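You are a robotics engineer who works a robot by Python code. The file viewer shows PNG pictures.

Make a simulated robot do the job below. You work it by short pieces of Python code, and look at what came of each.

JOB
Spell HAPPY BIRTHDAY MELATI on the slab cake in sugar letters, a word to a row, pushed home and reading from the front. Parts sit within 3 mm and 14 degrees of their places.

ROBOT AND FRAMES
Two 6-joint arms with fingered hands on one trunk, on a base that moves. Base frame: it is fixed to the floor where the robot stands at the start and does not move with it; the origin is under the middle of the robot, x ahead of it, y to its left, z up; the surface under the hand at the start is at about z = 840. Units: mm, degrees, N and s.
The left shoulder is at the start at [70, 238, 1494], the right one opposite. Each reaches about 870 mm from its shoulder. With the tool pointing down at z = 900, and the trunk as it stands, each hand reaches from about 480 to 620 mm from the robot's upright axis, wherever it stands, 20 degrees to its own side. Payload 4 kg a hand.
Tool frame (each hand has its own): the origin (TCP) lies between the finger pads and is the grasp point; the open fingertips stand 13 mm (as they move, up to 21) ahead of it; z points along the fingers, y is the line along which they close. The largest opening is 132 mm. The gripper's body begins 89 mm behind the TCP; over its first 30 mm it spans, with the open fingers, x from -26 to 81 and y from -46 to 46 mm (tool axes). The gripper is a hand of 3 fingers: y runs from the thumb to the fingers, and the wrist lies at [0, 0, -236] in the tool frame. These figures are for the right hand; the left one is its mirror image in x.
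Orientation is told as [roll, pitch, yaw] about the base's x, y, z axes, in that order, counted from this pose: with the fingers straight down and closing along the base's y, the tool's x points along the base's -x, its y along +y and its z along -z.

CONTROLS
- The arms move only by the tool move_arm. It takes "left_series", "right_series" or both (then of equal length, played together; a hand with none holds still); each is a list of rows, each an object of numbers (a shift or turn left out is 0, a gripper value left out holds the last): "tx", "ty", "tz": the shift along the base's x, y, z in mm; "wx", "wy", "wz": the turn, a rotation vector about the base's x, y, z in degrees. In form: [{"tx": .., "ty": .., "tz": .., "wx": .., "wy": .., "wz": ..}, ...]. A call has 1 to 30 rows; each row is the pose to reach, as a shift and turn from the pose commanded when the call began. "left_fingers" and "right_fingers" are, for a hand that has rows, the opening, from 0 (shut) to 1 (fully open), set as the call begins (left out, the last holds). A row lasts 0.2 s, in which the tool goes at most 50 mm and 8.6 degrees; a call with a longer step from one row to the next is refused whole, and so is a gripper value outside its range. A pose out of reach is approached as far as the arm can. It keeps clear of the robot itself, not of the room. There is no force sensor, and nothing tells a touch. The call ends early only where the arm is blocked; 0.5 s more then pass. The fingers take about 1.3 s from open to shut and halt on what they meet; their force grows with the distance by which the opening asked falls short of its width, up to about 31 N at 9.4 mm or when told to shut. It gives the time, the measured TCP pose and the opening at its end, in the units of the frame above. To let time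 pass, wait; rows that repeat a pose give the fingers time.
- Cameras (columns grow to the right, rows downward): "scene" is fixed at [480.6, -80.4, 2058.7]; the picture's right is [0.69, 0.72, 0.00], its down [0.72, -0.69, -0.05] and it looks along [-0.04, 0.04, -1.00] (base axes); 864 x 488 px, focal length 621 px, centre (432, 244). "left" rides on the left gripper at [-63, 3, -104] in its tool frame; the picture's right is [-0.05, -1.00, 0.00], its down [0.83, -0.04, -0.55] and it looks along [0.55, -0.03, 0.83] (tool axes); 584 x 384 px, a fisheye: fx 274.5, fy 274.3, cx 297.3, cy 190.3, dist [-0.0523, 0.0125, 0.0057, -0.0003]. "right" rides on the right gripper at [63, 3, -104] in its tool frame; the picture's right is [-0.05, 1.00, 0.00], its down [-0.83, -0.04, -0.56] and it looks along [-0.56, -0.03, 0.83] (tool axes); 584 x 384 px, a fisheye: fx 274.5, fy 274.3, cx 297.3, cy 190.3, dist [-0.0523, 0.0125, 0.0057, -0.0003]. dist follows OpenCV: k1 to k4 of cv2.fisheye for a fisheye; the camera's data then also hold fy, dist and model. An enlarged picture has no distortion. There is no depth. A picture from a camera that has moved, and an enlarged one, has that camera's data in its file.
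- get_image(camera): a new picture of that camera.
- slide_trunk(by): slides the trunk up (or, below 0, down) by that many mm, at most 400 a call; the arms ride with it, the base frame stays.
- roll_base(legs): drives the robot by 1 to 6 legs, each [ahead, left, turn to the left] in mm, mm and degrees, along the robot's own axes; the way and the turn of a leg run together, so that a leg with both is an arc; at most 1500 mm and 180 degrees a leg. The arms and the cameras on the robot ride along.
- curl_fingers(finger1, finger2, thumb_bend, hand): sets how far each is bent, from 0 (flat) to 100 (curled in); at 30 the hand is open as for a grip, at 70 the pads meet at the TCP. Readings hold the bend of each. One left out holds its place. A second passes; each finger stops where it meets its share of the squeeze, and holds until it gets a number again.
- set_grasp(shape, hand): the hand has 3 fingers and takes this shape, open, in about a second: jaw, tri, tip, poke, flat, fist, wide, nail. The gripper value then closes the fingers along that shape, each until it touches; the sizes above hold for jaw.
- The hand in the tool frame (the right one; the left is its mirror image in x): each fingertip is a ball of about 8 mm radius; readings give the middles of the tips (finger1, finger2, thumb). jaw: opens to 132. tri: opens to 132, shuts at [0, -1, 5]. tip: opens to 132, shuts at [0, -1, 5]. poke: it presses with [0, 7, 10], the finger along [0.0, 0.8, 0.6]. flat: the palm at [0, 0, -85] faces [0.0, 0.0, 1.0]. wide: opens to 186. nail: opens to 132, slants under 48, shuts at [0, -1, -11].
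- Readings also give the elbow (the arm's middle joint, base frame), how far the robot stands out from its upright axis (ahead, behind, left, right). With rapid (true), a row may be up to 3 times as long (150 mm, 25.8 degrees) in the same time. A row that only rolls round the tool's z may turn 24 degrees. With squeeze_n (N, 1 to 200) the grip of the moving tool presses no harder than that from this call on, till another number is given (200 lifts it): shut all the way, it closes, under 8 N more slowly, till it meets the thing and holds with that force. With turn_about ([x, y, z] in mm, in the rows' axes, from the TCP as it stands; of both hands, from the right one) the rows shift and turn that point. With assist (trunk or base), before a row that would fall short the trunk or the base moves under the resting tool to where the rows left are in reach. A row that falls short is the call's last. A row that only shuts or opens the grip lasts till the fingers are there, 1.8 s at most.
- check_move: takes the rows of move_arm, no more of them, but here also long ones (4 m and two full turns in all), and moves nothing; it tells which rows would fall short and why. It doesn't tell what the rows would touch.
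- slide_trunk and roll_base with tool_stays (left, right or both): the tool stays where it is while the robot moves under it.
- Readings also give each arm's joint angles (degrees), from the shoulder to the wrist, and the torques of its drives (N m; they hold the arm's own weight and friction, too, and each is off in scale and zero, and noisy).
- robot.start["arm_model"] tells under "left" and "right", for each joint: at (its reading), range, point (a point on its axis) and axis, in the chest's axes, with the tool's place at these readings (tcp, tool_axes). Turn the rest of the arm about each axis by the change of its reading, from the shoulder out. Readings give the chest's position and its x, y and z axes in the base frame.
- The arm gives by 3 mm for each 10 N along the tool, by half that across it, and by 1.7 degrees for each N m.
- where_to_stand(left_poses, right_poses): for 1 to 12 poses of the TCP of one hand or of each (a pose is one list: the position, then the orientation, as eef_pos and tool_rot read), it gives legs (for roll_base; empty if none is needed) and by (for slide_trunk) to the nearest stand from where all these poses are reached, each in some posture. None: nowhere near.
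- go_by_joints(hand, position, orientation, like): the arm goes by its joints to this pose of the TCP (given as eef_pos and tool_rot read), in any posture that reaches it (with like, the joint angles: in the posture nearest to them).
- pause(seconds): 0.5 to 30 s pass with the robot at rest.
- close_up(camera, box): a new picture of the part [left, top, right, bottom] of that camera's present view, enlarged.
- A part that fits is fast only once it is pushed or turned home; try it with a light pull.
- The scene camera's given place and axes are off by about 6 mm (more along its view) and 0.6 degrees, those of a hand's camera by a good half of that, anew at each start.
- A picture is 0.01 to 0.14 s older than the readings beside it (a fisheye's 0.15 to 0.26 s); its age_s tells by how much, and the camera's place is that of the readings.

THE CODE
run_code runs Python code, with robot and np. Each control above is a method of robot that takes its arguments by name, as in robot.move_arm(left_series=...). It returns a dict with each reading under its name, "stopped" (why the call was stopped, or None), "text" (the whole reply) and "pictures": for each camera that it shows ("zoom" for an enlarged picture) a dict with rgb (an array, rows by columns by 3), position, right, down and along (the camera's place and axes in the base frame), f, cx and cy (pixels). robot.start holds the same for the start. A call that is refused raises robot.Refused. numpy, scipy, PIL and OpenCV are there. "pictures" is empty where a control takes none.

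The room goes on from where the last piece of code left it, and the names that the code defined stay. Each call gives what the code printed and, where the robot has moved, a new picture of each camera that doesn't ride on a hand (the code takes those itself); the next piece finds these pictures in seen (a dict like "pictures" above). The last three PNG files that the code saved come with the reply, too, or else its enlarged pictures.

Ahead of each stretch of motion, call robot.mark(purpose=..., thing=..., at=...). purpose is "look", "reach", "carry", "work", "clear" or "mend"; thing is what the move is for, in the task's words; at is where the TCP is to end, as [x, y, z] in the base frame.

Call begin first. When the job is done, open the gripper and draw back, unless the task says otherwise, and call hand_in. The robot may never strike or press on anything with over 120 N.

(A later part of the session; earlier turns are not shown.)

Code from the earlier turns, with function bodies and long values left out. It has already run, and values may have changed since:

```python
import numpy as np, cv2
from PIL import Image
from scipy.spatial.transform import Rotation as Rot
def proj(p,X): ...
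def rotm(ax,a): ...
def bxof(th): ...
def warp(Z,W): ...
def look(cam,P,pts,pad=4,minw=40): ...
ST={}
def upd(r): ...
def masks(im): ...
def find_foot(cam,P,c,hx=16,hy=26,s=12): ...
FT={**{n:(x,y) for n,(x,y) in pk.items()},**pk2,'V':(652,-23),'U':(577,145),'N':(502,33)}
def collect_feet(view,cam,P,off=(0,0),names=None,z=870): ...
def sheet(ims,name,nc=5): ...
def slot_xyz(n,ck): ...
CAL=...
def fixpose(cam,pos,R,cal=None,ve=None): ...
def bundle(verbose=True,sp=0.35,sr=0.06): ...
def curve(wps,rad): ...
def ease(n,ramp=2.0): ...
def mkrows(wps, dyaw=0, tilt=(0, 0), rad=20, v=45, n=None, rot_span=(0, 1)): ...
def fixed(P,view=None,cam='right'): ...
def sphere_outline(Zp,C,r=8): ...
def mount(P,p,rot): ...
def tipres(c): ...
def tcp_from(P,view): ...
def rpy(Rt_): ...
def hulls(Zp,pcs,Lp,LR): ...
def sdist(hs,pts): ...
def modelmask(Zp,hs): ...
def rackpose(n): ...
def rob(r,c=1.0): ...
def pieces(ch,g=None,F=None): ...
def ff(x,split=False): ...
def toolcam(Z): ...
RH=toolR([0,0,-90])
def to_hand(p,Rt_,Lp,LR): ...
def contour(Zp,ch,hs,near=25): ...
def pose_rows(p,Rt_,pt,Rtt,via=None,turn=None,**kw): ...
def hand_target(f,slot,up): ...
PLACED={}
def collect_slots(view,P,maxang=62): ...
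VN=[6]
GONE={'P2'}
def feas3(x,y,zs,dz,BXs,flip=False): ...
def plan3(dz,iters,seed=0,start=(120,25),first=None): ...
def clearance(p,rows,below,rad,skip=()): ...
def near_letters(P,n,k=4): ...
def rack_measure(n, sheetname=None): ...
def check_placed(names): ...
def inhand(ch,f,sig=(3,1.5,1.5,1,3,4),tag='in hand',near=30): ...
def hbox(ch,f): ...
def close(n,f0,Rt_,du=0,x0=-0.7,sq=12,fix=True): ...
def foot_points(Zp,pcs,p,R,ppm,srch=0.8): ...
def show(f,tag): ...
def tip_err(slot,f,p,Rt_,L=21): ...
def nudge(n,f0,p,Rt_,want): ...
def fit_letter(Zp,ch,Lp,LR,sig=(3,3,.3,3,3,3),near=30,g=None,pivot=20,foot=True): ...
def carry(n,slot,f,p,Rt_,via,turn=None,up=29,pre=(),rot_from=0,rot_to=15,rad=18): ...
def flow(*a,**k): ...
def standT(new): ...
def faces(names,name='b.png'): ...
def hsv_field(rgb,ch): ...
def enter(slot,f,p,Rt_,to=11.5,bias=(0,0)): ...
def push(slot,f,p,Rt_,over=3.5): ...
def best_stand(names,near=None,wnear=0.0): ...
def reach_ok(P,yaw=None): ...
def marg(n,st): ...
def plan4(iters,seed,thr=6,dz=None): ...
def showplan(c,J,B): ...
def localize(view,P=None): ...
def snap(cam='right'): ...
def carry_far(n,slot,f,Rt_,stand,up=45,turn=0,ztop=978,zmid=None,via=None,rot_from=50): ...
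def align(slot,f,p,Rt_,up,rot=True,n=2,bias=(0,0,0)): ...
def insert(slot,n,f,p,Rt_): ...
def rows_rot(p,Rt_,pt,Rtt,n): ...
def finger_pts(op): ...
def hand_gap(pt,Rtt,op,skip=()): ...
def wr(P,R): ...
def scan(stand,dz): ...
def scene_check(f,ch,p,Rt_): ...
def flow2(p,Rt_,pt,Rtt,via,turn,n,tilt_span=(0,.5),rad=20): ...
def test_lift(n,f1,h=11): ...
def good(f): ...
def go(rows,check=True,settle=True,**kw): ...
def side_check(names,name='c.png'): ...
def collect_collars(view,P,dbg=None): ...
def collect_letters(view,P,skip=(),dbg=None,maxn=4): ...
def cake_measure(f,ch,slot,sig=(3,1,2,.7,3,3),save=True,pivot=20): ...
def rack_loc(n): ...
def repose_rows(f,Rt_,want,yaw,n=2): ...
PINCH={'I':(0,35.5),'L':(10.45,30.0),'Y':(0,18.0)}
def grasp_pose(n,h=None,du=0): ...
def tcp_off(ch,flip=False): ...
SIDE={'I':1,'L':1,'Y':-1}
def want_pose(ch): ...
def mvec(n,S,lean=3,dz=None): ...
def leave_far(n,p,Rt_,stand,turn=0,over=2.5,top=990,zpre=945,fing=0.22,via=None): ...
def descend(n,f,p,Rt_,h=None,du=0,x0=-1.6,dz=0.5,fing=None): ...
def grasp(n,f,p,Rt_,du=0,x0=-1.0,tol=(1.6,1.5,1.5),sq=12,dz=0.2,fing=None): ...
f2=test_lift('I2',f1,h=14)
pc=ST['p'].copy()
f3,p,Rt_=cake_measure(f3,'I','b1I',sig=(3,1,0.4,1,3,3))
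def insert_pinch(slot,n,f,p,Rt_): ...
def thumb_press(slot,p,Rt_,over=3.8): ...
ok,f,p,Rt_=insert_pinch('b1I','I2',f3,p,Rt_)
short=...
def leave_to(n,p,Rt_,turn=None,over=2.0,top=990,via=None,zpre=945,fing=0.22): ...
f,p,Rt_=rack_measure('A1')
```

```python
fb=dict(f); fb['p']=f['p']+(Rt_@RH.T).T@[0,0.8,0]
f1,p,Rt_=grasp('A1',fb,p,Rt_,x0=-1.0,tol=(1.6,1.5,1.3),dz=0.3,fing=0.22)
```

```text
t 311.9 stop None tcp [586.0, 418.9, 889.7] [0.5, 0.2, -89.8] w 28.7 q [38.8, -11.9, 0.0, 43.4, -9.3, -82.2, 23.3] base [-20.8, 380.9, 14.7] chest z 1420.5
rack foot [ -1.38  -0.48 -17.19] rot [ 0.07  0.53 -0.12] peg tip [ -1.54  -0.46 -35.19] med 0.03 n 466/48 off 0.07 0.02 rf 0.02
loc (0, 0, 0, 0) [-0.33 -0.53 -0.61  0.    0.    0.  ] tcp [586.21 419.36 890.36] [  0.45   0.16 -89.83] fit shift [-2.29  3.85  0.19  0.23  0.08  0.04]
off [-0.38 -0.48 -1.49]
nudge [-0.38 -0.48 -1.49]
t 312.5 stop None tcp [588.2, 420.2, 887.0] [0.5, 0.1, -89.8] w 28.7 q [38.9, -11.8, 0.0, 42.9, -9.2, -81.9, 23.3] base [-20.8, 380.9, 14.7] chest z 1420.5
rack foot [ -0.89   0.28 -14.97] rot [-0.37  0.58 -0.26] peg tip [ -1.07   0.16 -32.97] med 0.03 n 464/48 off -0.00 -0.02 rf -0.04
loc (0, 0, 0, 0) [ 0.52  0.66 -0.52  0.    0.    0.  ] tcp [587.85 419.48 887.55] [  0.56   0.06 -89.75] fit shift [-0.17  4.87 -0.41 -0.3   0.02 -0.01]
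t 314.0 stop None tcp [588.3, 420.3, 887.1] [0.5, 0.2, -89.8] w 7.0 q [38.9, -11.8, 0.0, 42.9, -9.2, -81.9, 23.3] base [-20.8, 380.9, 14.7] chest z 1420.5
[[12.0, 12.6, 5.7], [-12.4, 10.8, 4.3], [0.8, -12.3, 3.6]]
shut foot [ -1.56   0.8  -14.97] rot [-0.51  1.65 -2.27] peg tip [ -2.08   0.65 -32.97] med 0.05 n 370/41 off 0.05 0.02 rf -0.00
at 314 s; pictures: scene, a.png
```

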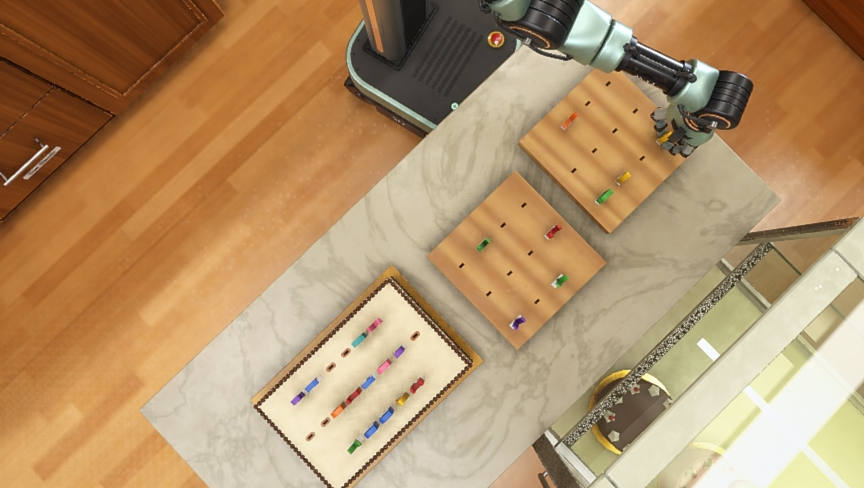

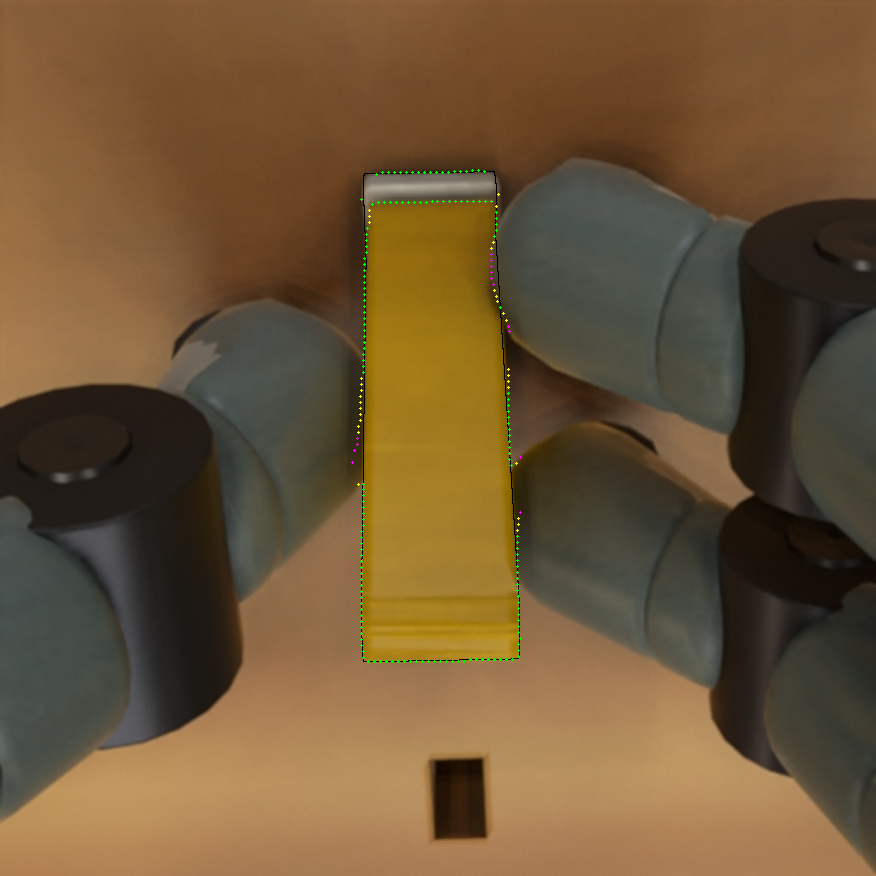

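```python
f2=test_lift('A1',f1,h=15)
for s in [(-43,280,10),(-5,300,5),(-30,280,7.5),(-20,290,5),(-35,270,7.5)]: print(s,round(marg('m3A',s),1),round(bxof(s[2]),1))
```

```text
t 315.2 stop None tcp [587.8, 418.8, 901.7] [0.5, 0.2, -89.8] w 7.0 q [37.8, -12.2, 0.0, 47.5, -9.6, -85.3, 22.8] base [-20.8, 380.9, 14.7] chest z 1420.5
[[12.0, 12.6, 5.7], [-12.8, 10.4, 5.4], [0.2, -11.3, 4.0]]
half out foot [ -0.37   0.88 -14.14] rot [ 0.56  3.94 -4.  ] peg tip [ -1.6   1.1 -32.1] med 0.04 n 301/46 off 0.01 -0.01 rf -0.00
(-43, 280, 10) 9.6 -8.1
(-5, 300, 5) 14.1 0.5
(-30, 280, 7.5) 14.7 -3.9
(-20, 290, 5) 11.1 0.5
(-35, 270, 7.5) 17.7 -3.9
at 315 s; pictures: scene, b.png
```

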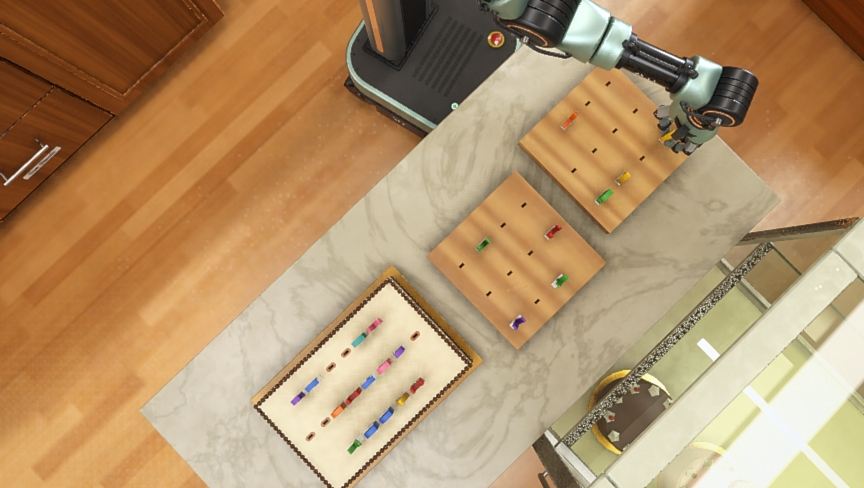

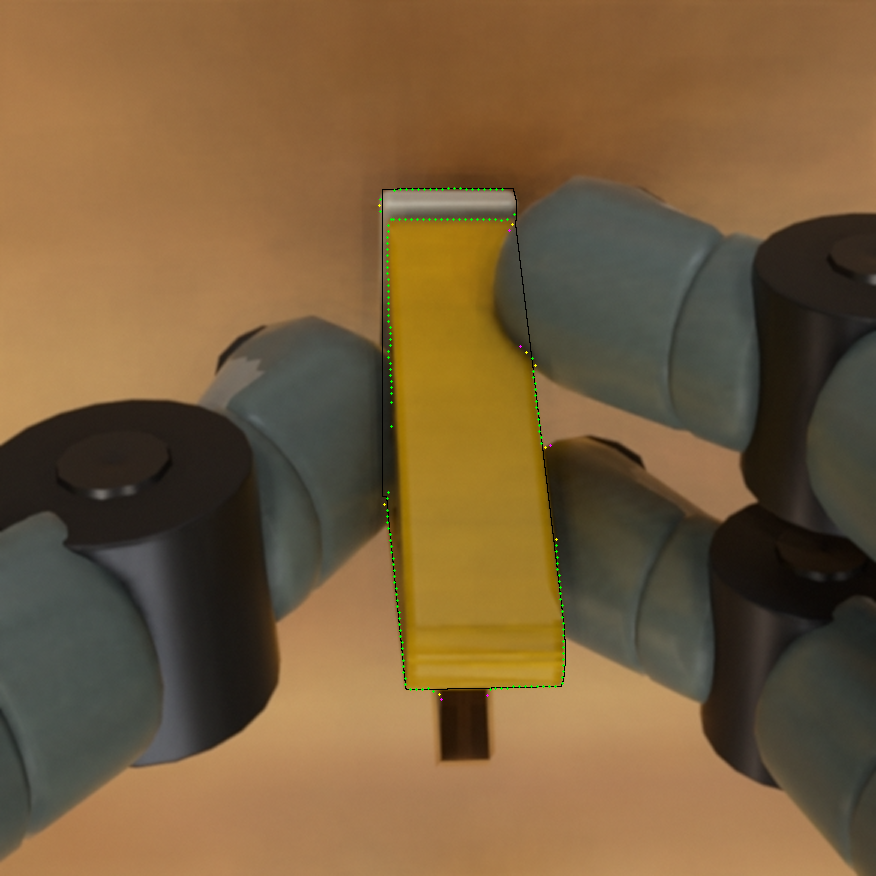

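```python
pc=ST['p'].copy()
carry_far('A1','m3A',f2,Rt_,(-33,278,7.5),up=74,turn=0,ztop=968,zmid=1000,rot_from=30)
f3=inhand('A',f2,sig=(3,1,.5,2,5,5))
f3,p,Rt_=cake_measure(f3,'A','m3A',sig=(3,1,0.5,1,4,4))
```

```text
rows 19 (20.7, 'A3') (7.7, 'b1I') [ 545.76 -168.6  1001.88]
t 320.1 stop None tcp [545.5, -169.3, 1001.2] [3.5, -0.7, -79.4] w 5.4 q [6.7, 63.3, 0.0, 63.8, 63.5, -81.0, -19.1] base [-20.8, 380.9, 14.7] chest z 1420.5
t 321.9 stop None tcp [460.4, -339.7, 1002.2] [3.6, -0.3, -86.3] w 5.4 q [7.2, 63.2, 0.0, 63.4, 63.6, -81.4, -19.9] base [-32.1, 276.9, 7.3] chest z 1420.3
[[12.0, 12.6, 5.7], [-12.8, 10.4, 5.4], [0.2, -11.3, 4.0]]
in hand foot [ -0.14   0.54 -14.36] rot [-0.99  2.2  -4.47] peg tip [ -0.84   0.25 -32.35] med 0.08 n 239/45 off -0.02 -0.07 rf -0.16
in hand foot [ -0.19   0.45 -14.43] rot [-1.17  2.17 -4.43] peg tip [ -0.89   0.11 -32.42] med 0.07 n 192/35 off 0.00 -0.05 rf -0.12
loc (2, 0, 3, 0.61) tcp [ 459.9  -339.96 1001.23] [  3.58  -0.28 -86.31] | foot-slot [-0.11 -2.18 73.08] tip-slot [ 0.4  -2.62 53.09] rot [-1.27 -1.46 -0.53]
at 322 s; pictures: scene, a.png
```

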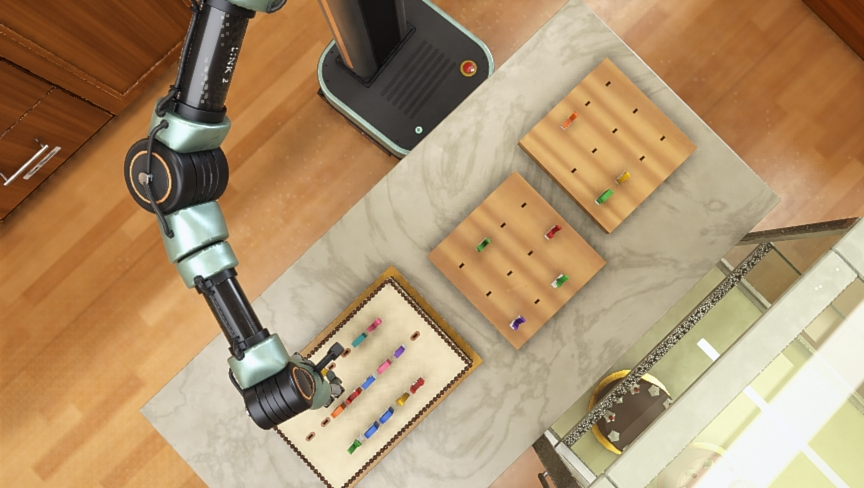

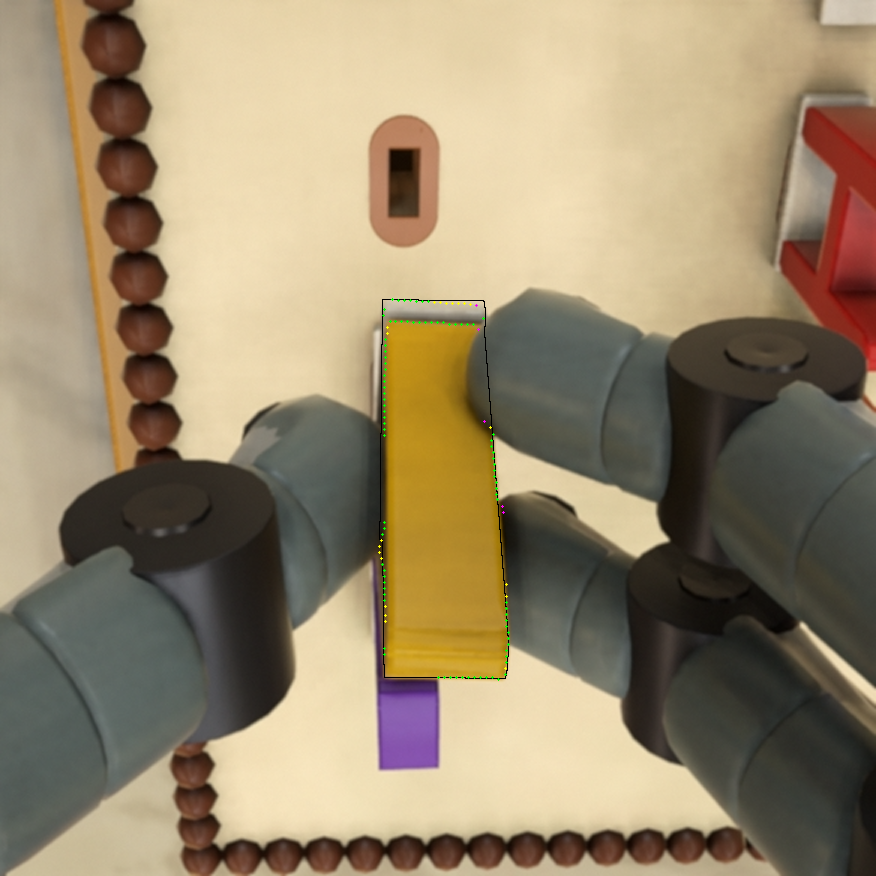

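```python
pt,Rtt=hand_target(f3,'m3A',-1); print(hand_gap(pt,Rtt,11),hand_gap(pt,Rtt,23))
ok,f,p,Rt_,short=insert('m3A','A1',f3,p,Rt_)
```

```text
{'cake': 3.5, 'b4H': 15.2, 'b5D': 18.7, 'b3T': 19.0, 'm4T': 6.4} {'cake': 3.1, 'b4H': 9.3, 'b5D': 14.0, 'b3T': 13.7, 'm4T': 15.2}
t 323.8 stop None tcp [460.5, -336.4, 952.7] [3.5, -0.4, -86.4] w 5.4 q [10.5, 56.6, 0.0, 56.6, 57.2, -78.1, -24.1] base [-32.0, 277.2, 7.3] chest z 1420.8
[[12.0, 12.6, 5.7], [-12.8, 10.4, 5.4], [0.2, -11.3, 4.0]]
in hand foot [ -0.17   0.43 -14.42] rot [-1.1   2.2  -4.59] peg tip [ -0.87   0.11 -32.41] med 0.08 n 174/29 off -0.03 0.01 rf 0.02
loc (2, 0, 2, 0.57) tcp [ 461.24 -334.53  953.76] [  3.63  -0.32 -86.3 ] | foot-slot [ 1.27  3.22 25.62] tip-slot [1.79 2.79 5.63] rot [-1.22 -1.48 -0.68]
t 324.6 stop None tcp [458.9, -339.9, 951.3] [3.5, -0.3, -86.4] w 5.4 q [10.5, 56.6, 0.0, 55.7, 57.4, -77.7, -24.8] base [-32.0, 277.2, 7.3] chest z 1420.8
[[12.0, 12.6, 5.7], [-12.8, 10.4, 5.4], [0.2, -11.3, 4.0]]
in hand foot [ -0.19   0.43 -14.45] rot [-1.09  2.24 -4.84] peg tip [ -0.91   0.12 -32.44] med 0.08 n 193/26 off -0.03 -0.00 rf -0.03
loc (2, 0, 3, 0.44) tcp [ 458.61 -337.05  951.62] [  3.46  -0.36 -86.35] | foot-slot [-1.44  0.69 23.45] tip-slot [-1.    0.24  3.46] rot [-1.26 -1.28 -0.98]
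t 325.9 stop None tcp [459.8, -339.8, 939.6] [3.5, -0.4, -86.3] w 5.5 q [12.0, 54.9, 0.0, 53.2, 55.7, -76.7, -26.3] base [-32.0, 277.2, 7.3] chest z 1420.8
[[12.0, 12.6, 5.7], [-11.7, 9.6, 6.2], [0.2, -11.3, 4.0]] [6.79, 9.69, -0.48, 2.84, -0.14, 0.01, 0.0]
in hand foot [  0.17   0.54 -14.22] rot [-0.76  2.44 -3.69] peg tip [ -0.6    0.32 -32.2 ] med 0.08 n 246/35 off 0.01 0.02 rf 0.01
loc (2, 0, 2, 0.48) tcp [ 459.81 -337.83  939.63] [  3.51  -0.34 -86.32] | foot-slot [ 0.11  0.06 11.71] tip-slot [ 0.5  -0.28 -8.29] rot [-0.96 -1.12  0.21]
asked [ 1.05 -0.29] -11.948099530232867 moved [  1.2   -0.78 -12.  ]
t 327.6 stop None tcp [460.7, -339.3, 925.2] [3.7, -0.5, -86.4] w 6.6 q [13.8, 53.1, 0.0, 49.9, 53.7, -75.3, -28.2] base [-32.0, 277.2, 7.3] chest z 1420.7
[[11.9, 11.9, 4.2], [-11.3, 9.8, 5.1], [0.2, -11.3, 4.0]] [4.17, 7.63, -0.73, 1.46, -0.11, -0.13, 0.02]
in hand foot [  0.26   0.38 -12.68] rot [-0.6   2.7  -3.38] peg tip [ -0.6    0.21 -30.66] med 0.09 n 235/35 off 0.05 0.01 rf 0.01
loc (2, 0, 1, 0.39) tcp [ 460.09 -337.96  926.13] [  3.73  -0.7  -86.29] | foot-slot [ 0.45 -0.3  -0.25] tip-slot [  0.83  -0.71 -20.24] rot [-1.15 -1.1   0.57]
moved [  0.28  -0.13 -13.5 ] short 2.7099337618907384
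HOME
at 328 s; pictures: scene, a.png
```

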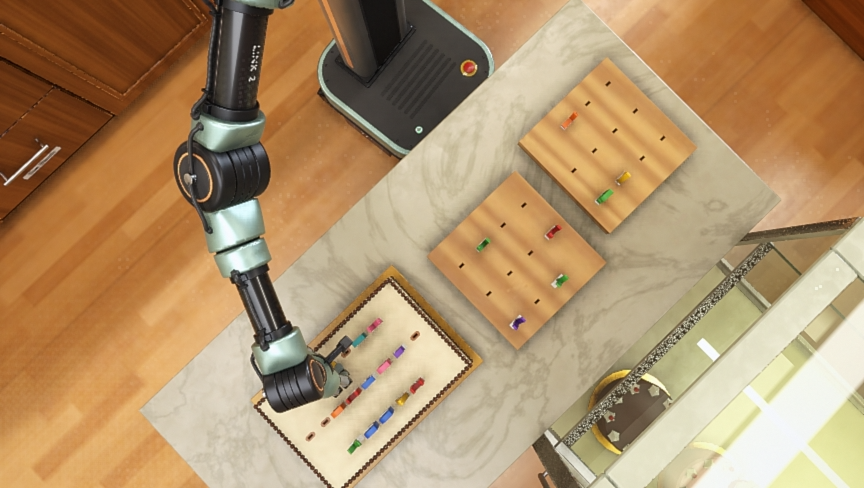

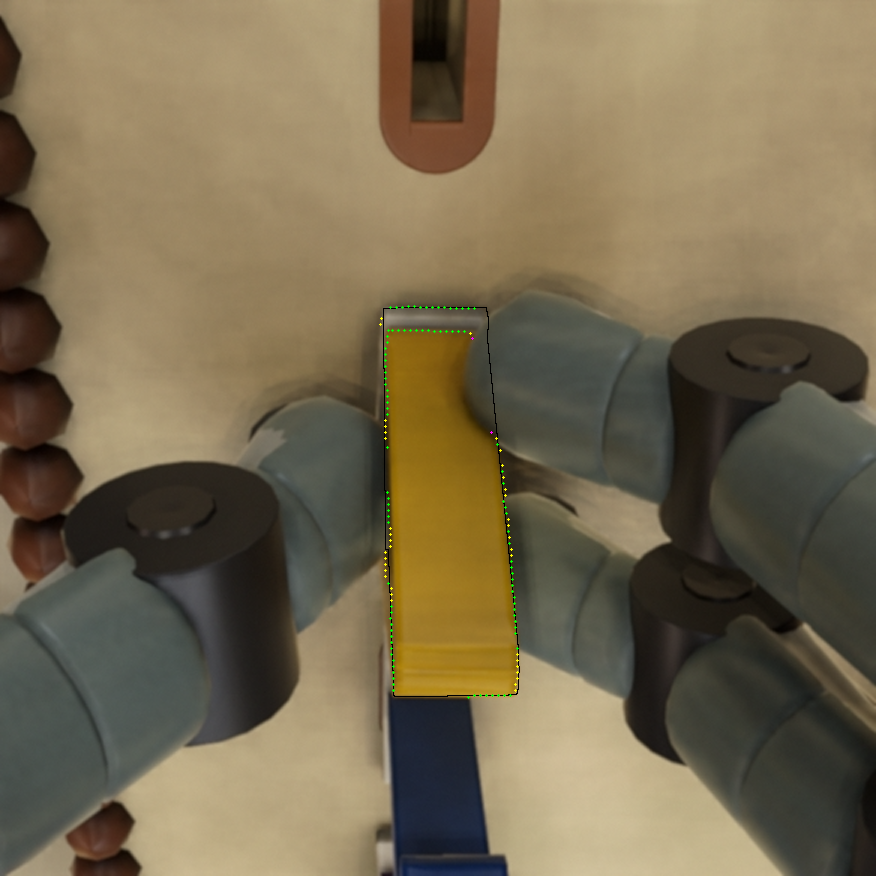

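```python
for s in [(-57,360,20),(-50,350,20),(-55,340,20),(-45,345,17.5),(-43,340,15)]: print('L',s,round(marg('L',s),1))
for s in [(-43,340,10),(-35,335,7.5),(-30,340,7.5),(-38,330,10),(-35,340,10)]: print('m2L',s,round(marg('m2L',s),1),round(marg('B',s),1),round(marg('b0B',s),1),round(marg('A3',s),1))
r=leave_far('L',p,Rt_,(-53,345,20),over=short,top=990,fing=0.22,turn=20)
f,p,Rt_=rack_measure('L')
check_placed(['m3A','m4T'])
```

```text
L (-57, 360, 20) 15.6
L (-50, 350, 20) 0.8
L (-55, 340, 20) -6.4
L (-45, 345, 17.5) -28.4
L (-43, 340, 15) -54.0
m2L (-43, 340, 10) 12.9 25.6 18.0 7.4
m2L (-35, 335, 7.5) 21.1 22.0 21.4 3.0
m2L (-30, 340, 7.5) 18.6 27.4 22.8 8.7
m2L (-38, 330, 10) 8.3 27.7 26.8 8.5
m2L (-35, 340, 10) 8.1 32.4 24.1 14.0
rows 19 (12.4, 'm3A') (17.0, 'L') [439.3  144.74 945.  ]
t 332.6 stop None tcp [438.7, 142.7, 943.1] [-0.1, 0.3, -71.8] w 28.3 q [7.6, -7.8, 0.0, 100.9, -7.7, -108.4, -12.0] base [-32.0, 277.2, 7.3] chest z 1421.0
t 334.5 stop None tcp [435.1, 317.9, 945.1] [-0.1, 0.3, -59.1] w 28.3 q [7.5, -7.7, 0.0, 100.8, -7.6, -108.4, -12.0] base [-56.0, 349.4, 20.2] chest z 1420.9
rack foot [ -5.16 -12.75 -71.74] rot [ -0.29  -0.24 -30.96] peg tip [ -5.12 -12.86 -89.74] med 0.02 n 357/54 off -0.06 -0.00 rf -0.02
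loc (0, 0, 0, 0) [ 0.65 -0.25  0.37  0.    0.    0.  ] tcp [434.25 318.12 944.69] [ -0.19   0.34 -59.13] fit shift [-1.6   2.09 -0.11 -0.    0.04 -0.09]
m3A [-0.39 -0.4  -0.01  0.14 -0.32 -1.91 -0.12 -0.02] 89 0.07
m4T [ 0.42 -0.12  0.   -0.59 -0.07 -0.24  0.05  0.01] 92 0.05
at 334 s; pictures: scene, a.png, b.png
```

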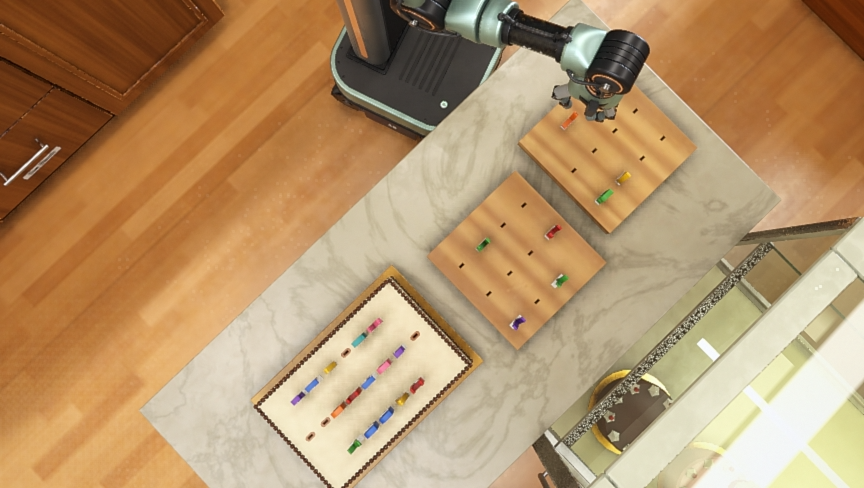

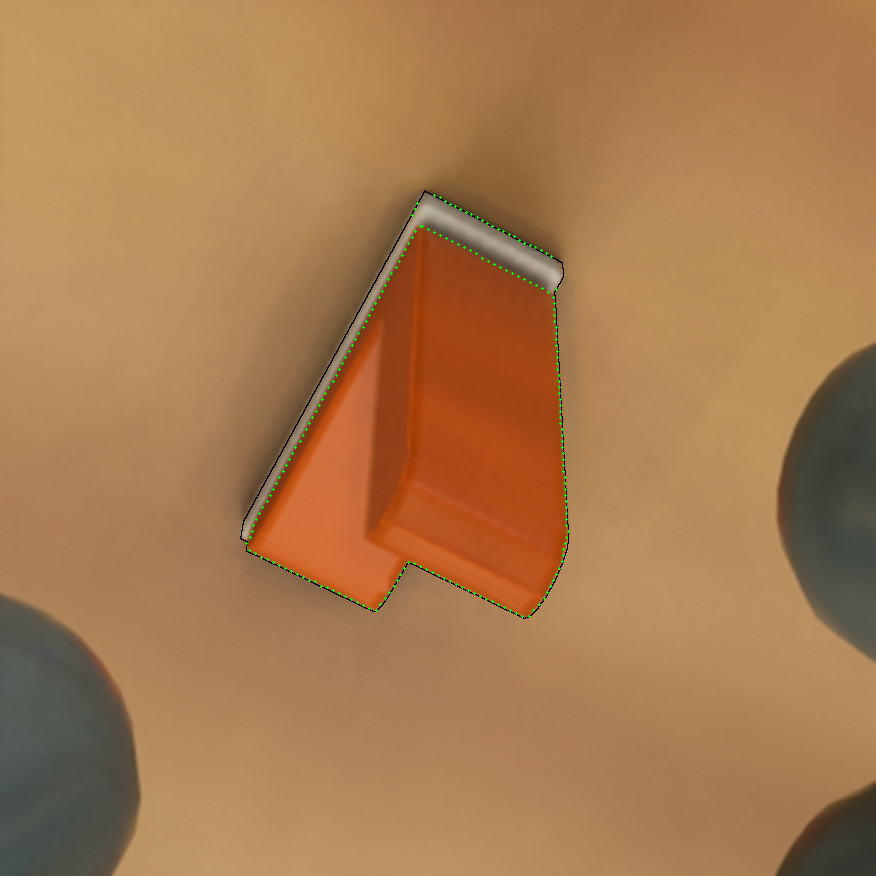

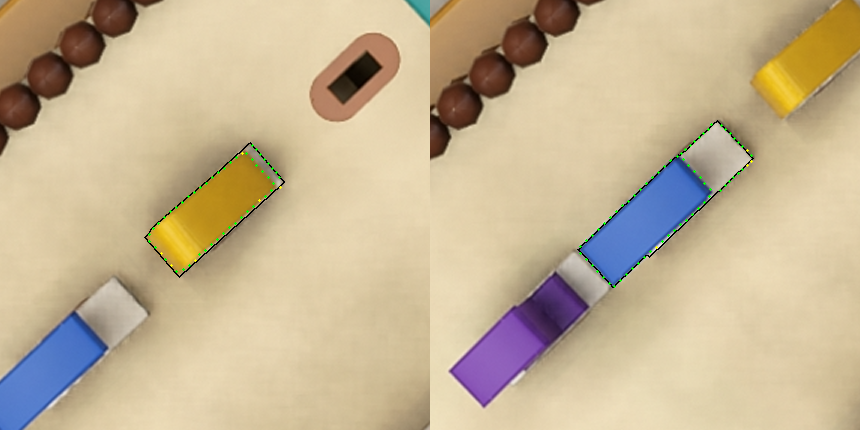

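```python
fb=dict(f); fb['p']=f['p']+(Rt_@RH.T).T@[0,1.0,0]
f1,p,Rt_=grasp('L',fb,p,Rt_,tol=(1.5,0.8,2.5),dz=0,fing=0.37)
```

```text
t 336.6 stop None tcp [435.3, 322.8, 907.0] [-0.1, 0.4, -59.1] w 48.2 q [6.5, -7.9, 0.0, 95.3, -7.5, -101.8, -11.3] base [-55.9, 349.2, 20.2] chest z 1421.2
rack foot [ -6.45 -13.55 -34.43] rot [ -0.29  -0.37 -30.83] peg tip [ -6.36 -13.66 -52.43] med 0.02 n 383/59 off -0.01 0.00 rf 0.01
loc (0, 0, 0, 0) [ 0.74  0.42 -0.37  0.    0.    0.  ] tcp [434.48 322.27 907.41] [ -0.16   0.37 -59.12] fit shift [-0.46  4.53 -0.09 -0.01 -0.12  0.06]
off [-1.31  0.76  0.25]
t 337.9 stop None tcp [435.5, 322.8, 907.1] [-0.1, 0.3, -59.1] w 30.0 q [6.6, -7.8, 0.0, 95.3, -7.6, -101.8, -11.3] base [-55.9, 349.2, 20.2] chest z 1421.2
[[12.4, 32.8, 6.9], [-11.6, 13.4, 4.2], [0.3, -10.7, 4.7]]
shut foot [ -6.53 -14.01 -34.38] rot [  0.2    1.36 -30.9 ] peg tip [ -6.92 -13.84 -52.38] med 0.04 n 203/45 off -0.04 0.00 rf 0.05
at 338 s; pictures: scene, a.png
```

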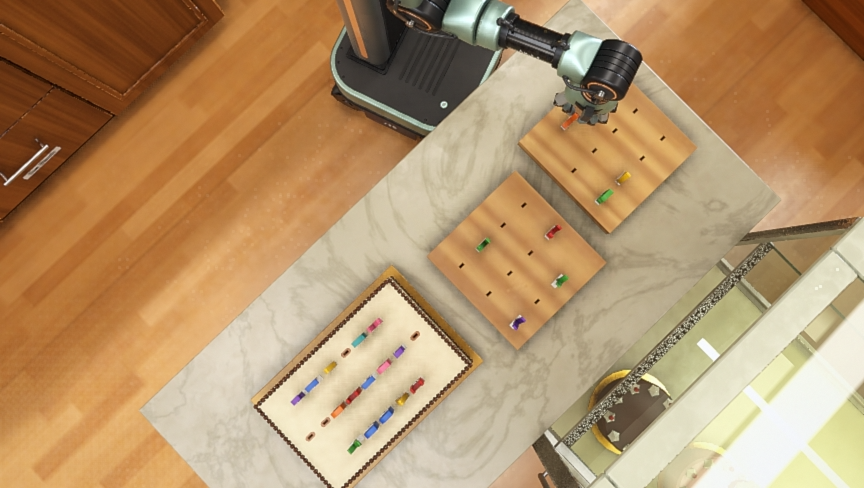

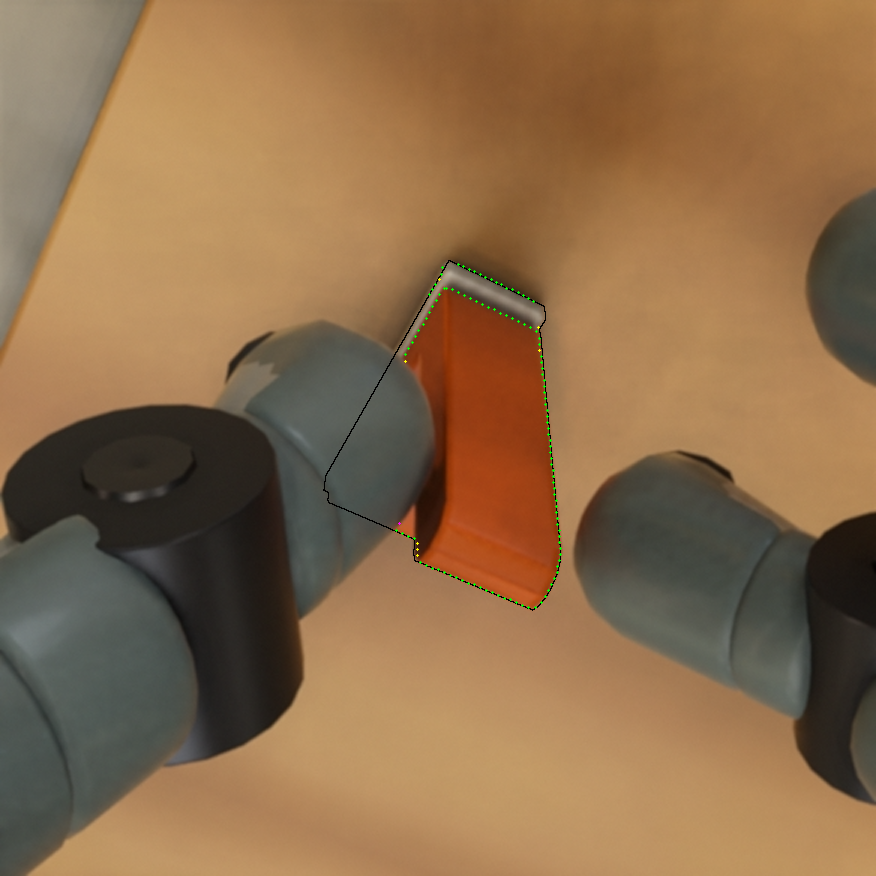

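```python
def test_lift(n,f1,h=11,hold=0):
    robot.mark(purpose='carry',thing='letter '+n[0],at=(ST['p']+[0,0,h]).tolist())
    r=go([dict(tx=0,ty=0,tz=z) for z in (0,)*hold+(h*.25,h*.65,h)]); print(r['right_fingertips'])
    f2=inhand(n[0],f1,sig=(3,1,.6,1.5,5,4),tag='half out'); Image.fromarray(f2['im']).save('b.png'); return f2
f2=test_lift('L',f1,h=15,hold=2)
print(f2['p']+f2['R']@[0,*PINCH['L']])
```

```text
t 339.6 stop None tcp [434.1, 321.0, 922.7] [-0.1, 0.4, -59.2] w 27.2 q [6.8, -8.2, 0.0, 97.7, -7.9, -104.5, -11.7] base [-55.9, 349.2, 20.2] chest z 1421.2
[[12.4, 32.8, 6.9], [-12.4, 13.0, 5.0], [0.2, -7.0, 4.3]]
half out foot [ -5.71 -13.91 -34.34] rot [  1.23   2.87 -33.9 ] peg tip [ -6.45 -13.29 -52.31] med 0.05 n 171/62 off -0.02 -0.04 rf -0.02
[ 1.35 -6.28 -4.32]
at 340 s; pictures: scene, b.png
```

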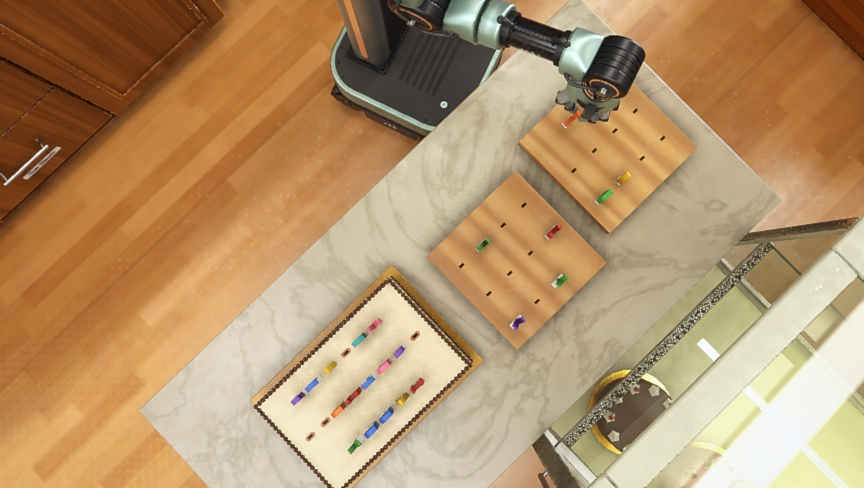

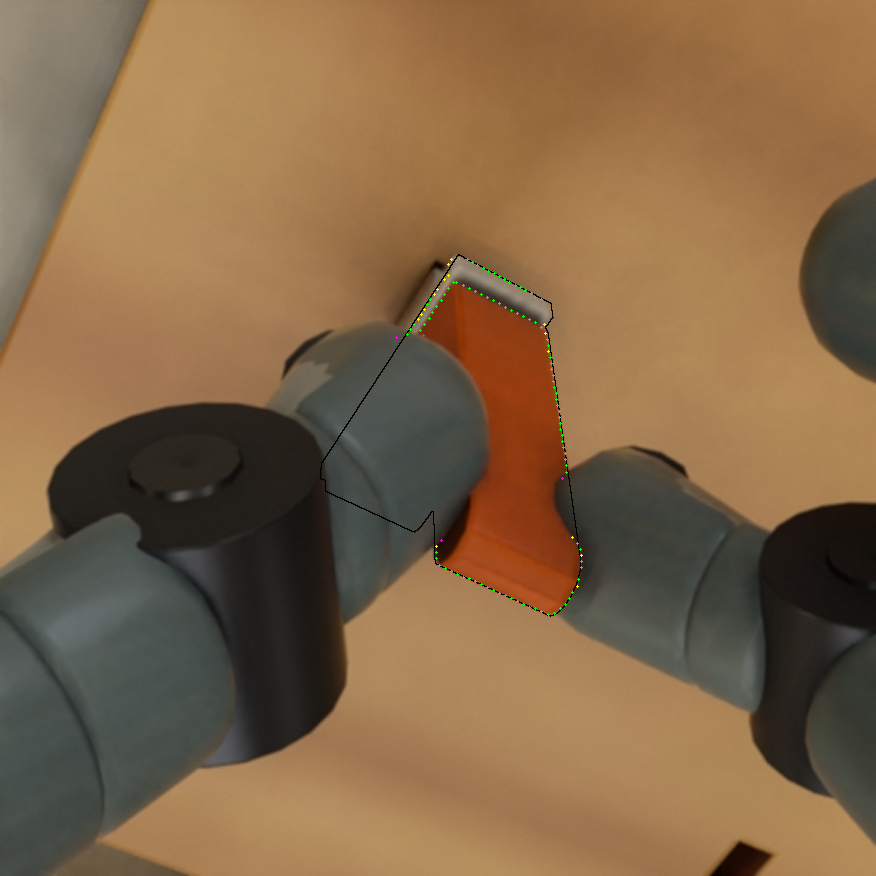

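```python
s=(-33,342,8.5); print([round(marg(n,s),1) for n in ('m2L','B','b0B','A3')],[n for n in FT if n not in GONE])
pc=ST['p'].copy()
carry_far('L','m2L',f2,Rt_,s,up=76,turn=0,rot_from=30,via=[[pc[0],pc[1],950],[475,260,965],[520,100,1000],[550,-80,1022]])
f3=inhand('L',f2,sig=(3,1,.5,3,5,4)); Image.fromarray(f3['im']).save('b.png')
f3,p,Rt_=cake_measure(f3,'L','m2L',sig=(3,1,0.4,1,3,3))
```

```text
[15.2, 29.0, 21.6, 10.6] ['Y2', 'A3', 'B', 'V', 'U', 'N']
rows 17 (999, None) (9.4, 'b1I') [ 550.18 -165.35 1023.78]
t 344.1 stop None tcp [551.2, -164.2, 1022.7] [2.2, -1.8, -44.8] w 26.9 q [1.2, 69.4, 0.0, 65.8, 71.0, -79.9, -47.7] base [-55.9, 349.2, 20.2] chest z 1420.4
t 345.9 stop None tcp [457.8, -284.0, 1022.8] [2.3, -1.7, -56.6] w 26.9 q [1.2, 69.4, 0.0, 65.8, 71.1, -79.8, -47.6] base [-31.6, 336.7, 8.9] chest z 1420.5
[[12.4, 32.8, 6.9], [-12.4, 13.0, 5.0], [0.2, -7.0, 4.3]]
in hand foot [ -6.07 -12.2  -34.5 ] rot [  3.39   4.52 -34.29] peg tip [ -7.09 -10.79 -52.41] med 0.07 n 170/70 off -0.03 -0.08 rf -0.15
in hand foot [ -6.07 -12.24 -34.57] rot [  3.32   4.54 -34.43] peg tip [ -7.11 -10.85 -52.48] med 0.09 n 127/55 off -0.02 -0.08 rf -0.13
loc (4, 0, 0, 0.11) tcp [ 460.22 -282.31 1021.62] [  2.25  -1.78 -56.59] | foot-slot [ 2.57  3.78 73.51] tip-slot [ 1.74  4.35 53.53] rot [ 1.62  2.37 -0.73]
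at 346 s; pictures: scene, b.png, a.png
```

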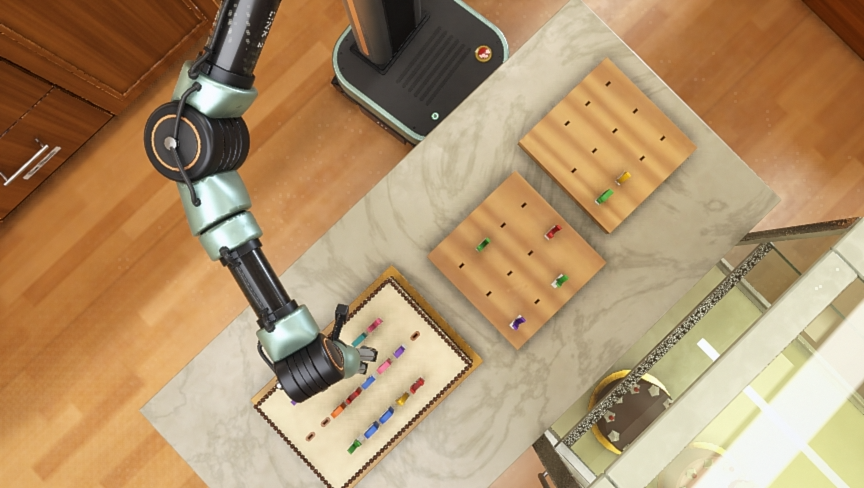

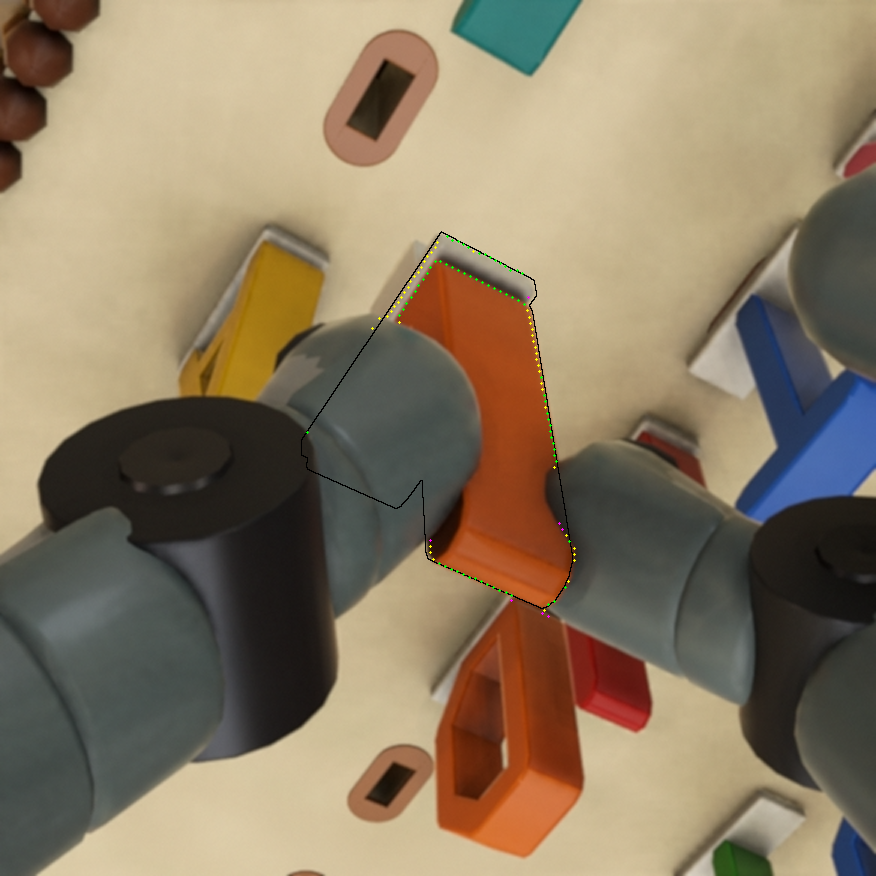

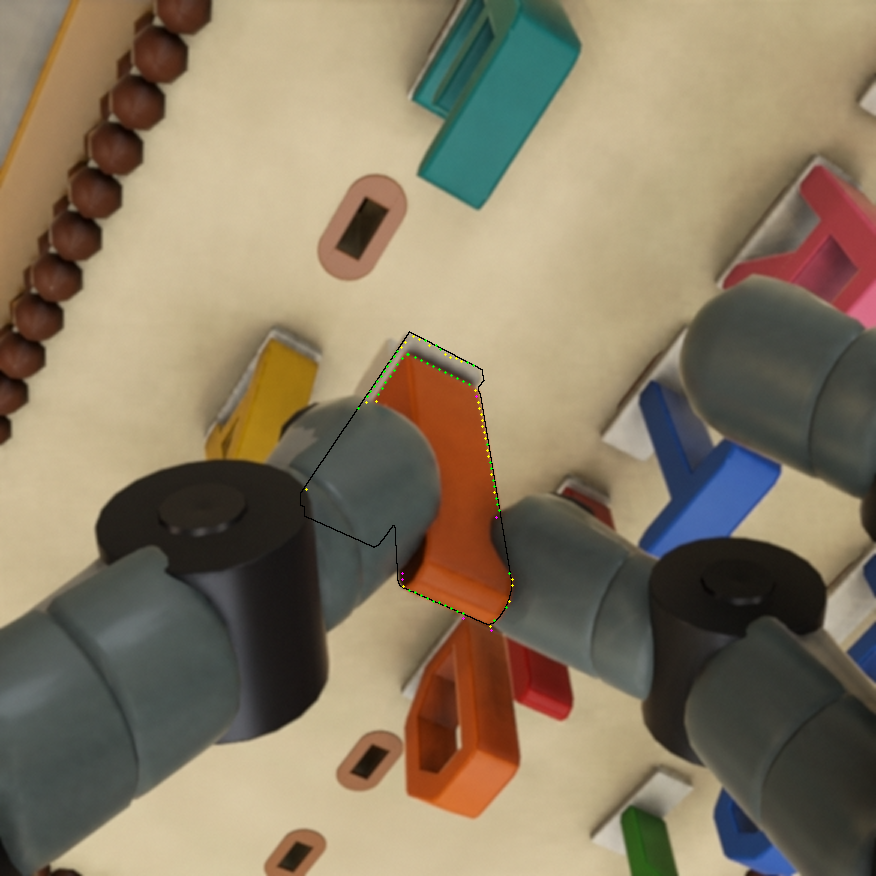

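```python
def gap2(pt,Rtt,tips,skip=()):
    F=[]
    for x,y,z in tips:
        s=np.sign(y); op=abs(y); k=(op-10)/13.5; J=[(x,y,4.7),(x,s*(25+10*k),-16),(x,s*(42+7*k),-44),(x,s*36,-95)]
        for a,b,r in zip(J[:-1],J[1:],(8,10,11)): F+=[(*(np.array(a)+(np.array(b)-a)*t),r) for t in np.linspace(0,1,7)]
    F=np.array(F); W=F[:,:3]@Rtt.T+pt; out={'cake':round(float((W[:,2]-F[:,3]).min()-910.5),1)}
    for n in PLACED:
        if n in skip: continue
        c=slot_xyz(n,CAL['ck']); d=np.linalg.norm(np.maximum(np.abs(W-c-[0,0,22])-[5,13.2,22],0),axis=1)-F[:,3]
        if d.min()<20: out[n]=round(float(d.min()),1)
    return out
pt,Rtt=hand_target(f3,'m2L',-1); print(rpy(Rtt),gap2(pt,Rtt,[(12,32,5),(-12,12,5),(0,-8,4)]),gap2(pt,Rtt,[(12,32,5),(-12,29,5),(0,-8,4)]))
align('m2L',f3,p,Rt_,24.5)
f3,p,Rt_=cake_measure(f3,'L','m2L',sig=(3,.7,.4,1,3,3))
```

```text
[  3.31  -4.44 -55.92] {'cake': 22.9, 'm0M': 12.8, 'm1E': 2.0} {'cake': 22.9, 'm0M': 12.8, 'm1E': 2.0}
t 347.4 stop None tcp [455.4, -285.6, 973.0] [3.5, -4.5, -55.9] w 26.9 q [-0.8, 64.8, 0.0, 63.6, 67.3, -72.7, -49.8] base [-31.6, 336.7, 8.9] chest z 1420.5
[[12.4, 32.8, 6.9], [-12.4, 13.0, 5.0], [0.2, -7.0, 4.3]]
in hand foot [ -6.11 -12.36 -34.64] rot [  3.19   4.61 -34.42] peg tip [ -7.18 -10.99 -52.56] med 0.10 n 138/43 off -0.07 -0.05 rf -0.19
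loc (4, 0, 0, 0.18) tcp [ 454.83 -284.49  975.71] [  3.44  -4.38 -55.9 ] | foot-slot [-1.02  0.55 28.08] tip-slot [-1.01  0.55  8.08] rot [-0.01 -0.04  0.03]
at 347 s; pictures: scene, a.png
```

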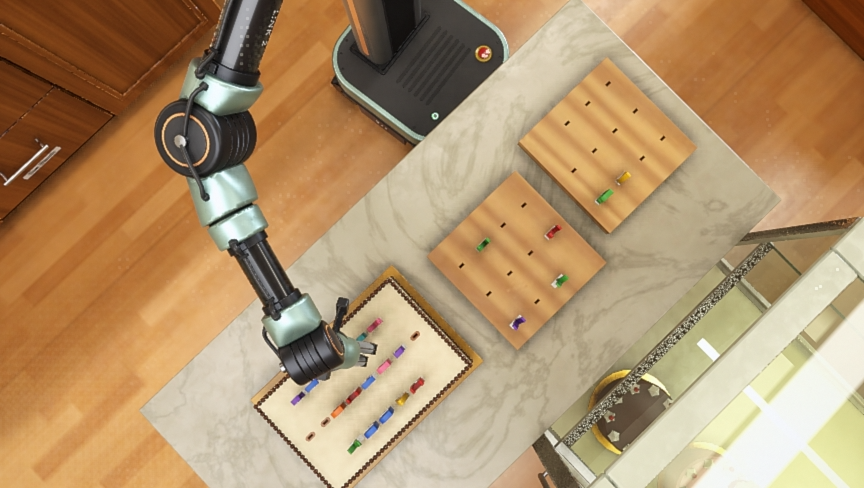

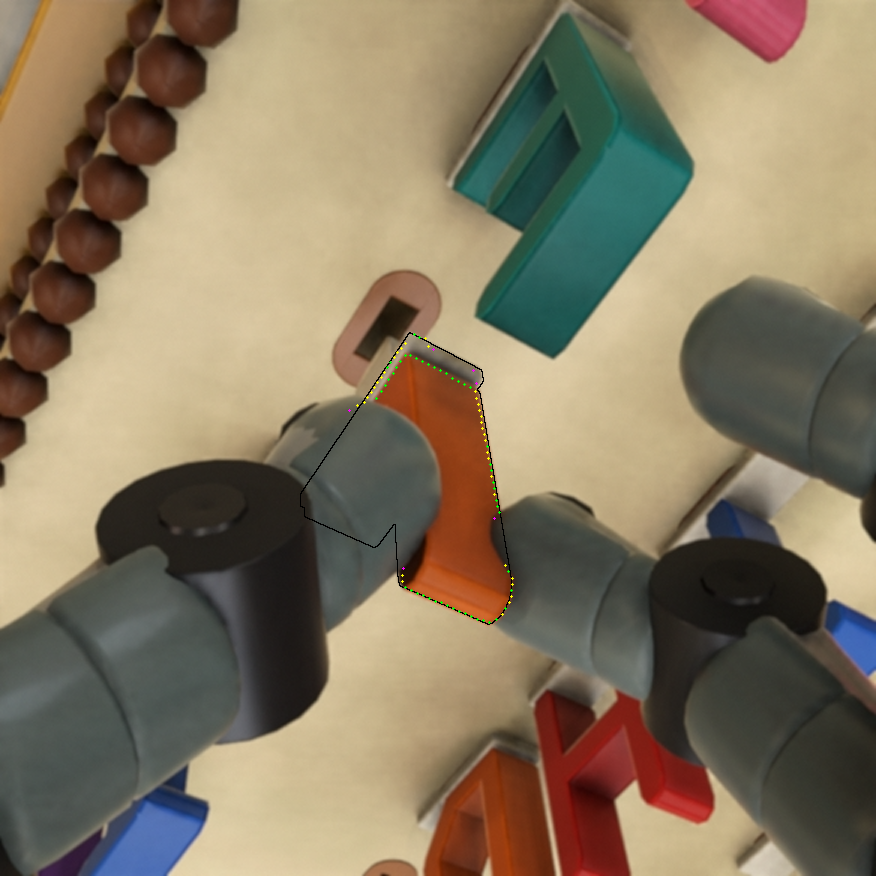

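```python
print(gap2(pt,Rtt,[(12,43,5),(-12,12,5),(0,-8,4)]))
robot.mark(purpose='carry',thing='letter L',at=pt.tolist())
r=upd(robot.curl_fingers(finger1=49,hand='right')); print(r['right_fingertips'])
f3,p,Rt_=cake_measure(f3,'L','m2L',sig=(3,.7,.4,1,3,3))
PEG=np.array([[x,y,z] for x in(-2,2) for y in(-5,5) for z in(-3,-21)],float)
Pt=toolcam(snap()); W=PEG@f3['R'].T+f3['p']; Z=toolcam(look('right',Pt,W,pad=12)); im=cv2.resize(Z['rgb'],None,fx=1.5,fy=1.5); uv=proj(Z,W)*1.5
for i in range(8):
    for j in range(i):
        if (PEG[i]!=PEG[j]).sum()==1: cv2.line(im,tuple(int(v) for v in uv[i]),tuple(int(v) for v in uv[j]),(0,0,255),1)
Image.fromarray(im).save('b.png')
```

```text
{'cake': 22.9, 'm0M': 15.3, 'm1E': 6.5}
t 348.3 stop None tcp [455.4, -285.8, 972.9] [3.5, -4.5, -55.9] w 39.7 q [-0.9, 64.9, 0.0, 63.6, 67.4, -72.6, -49.7] base [-31.6, 336.7, 8.9] chest z 1420.5
[[12.2, 42.3, 6.3], [-12.0, 8.7, 3.3], [0.2, -11.3, 4.8]]
in hand foot [ -9.49 -13.17 -34.65] rot [  2.59   2.67 -36.78] peg tip [-10.02 -12.15 -52.62] med 0.06 n 67/14 off -0.03 0.01 rf 0.04
loc (4, 0, 0, 0.17) tcp [ 455.29 -284.2   973.46] [  3.35  -4.41 -55.91] | foot-slot [-2.82 -1.77 25.7 ] tip-slot [-2.12 -1.78  5.71] rot [ 0.01 -2.03 -2.3 ]
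at 348 s; pictures: scene, a.png, b.png
```

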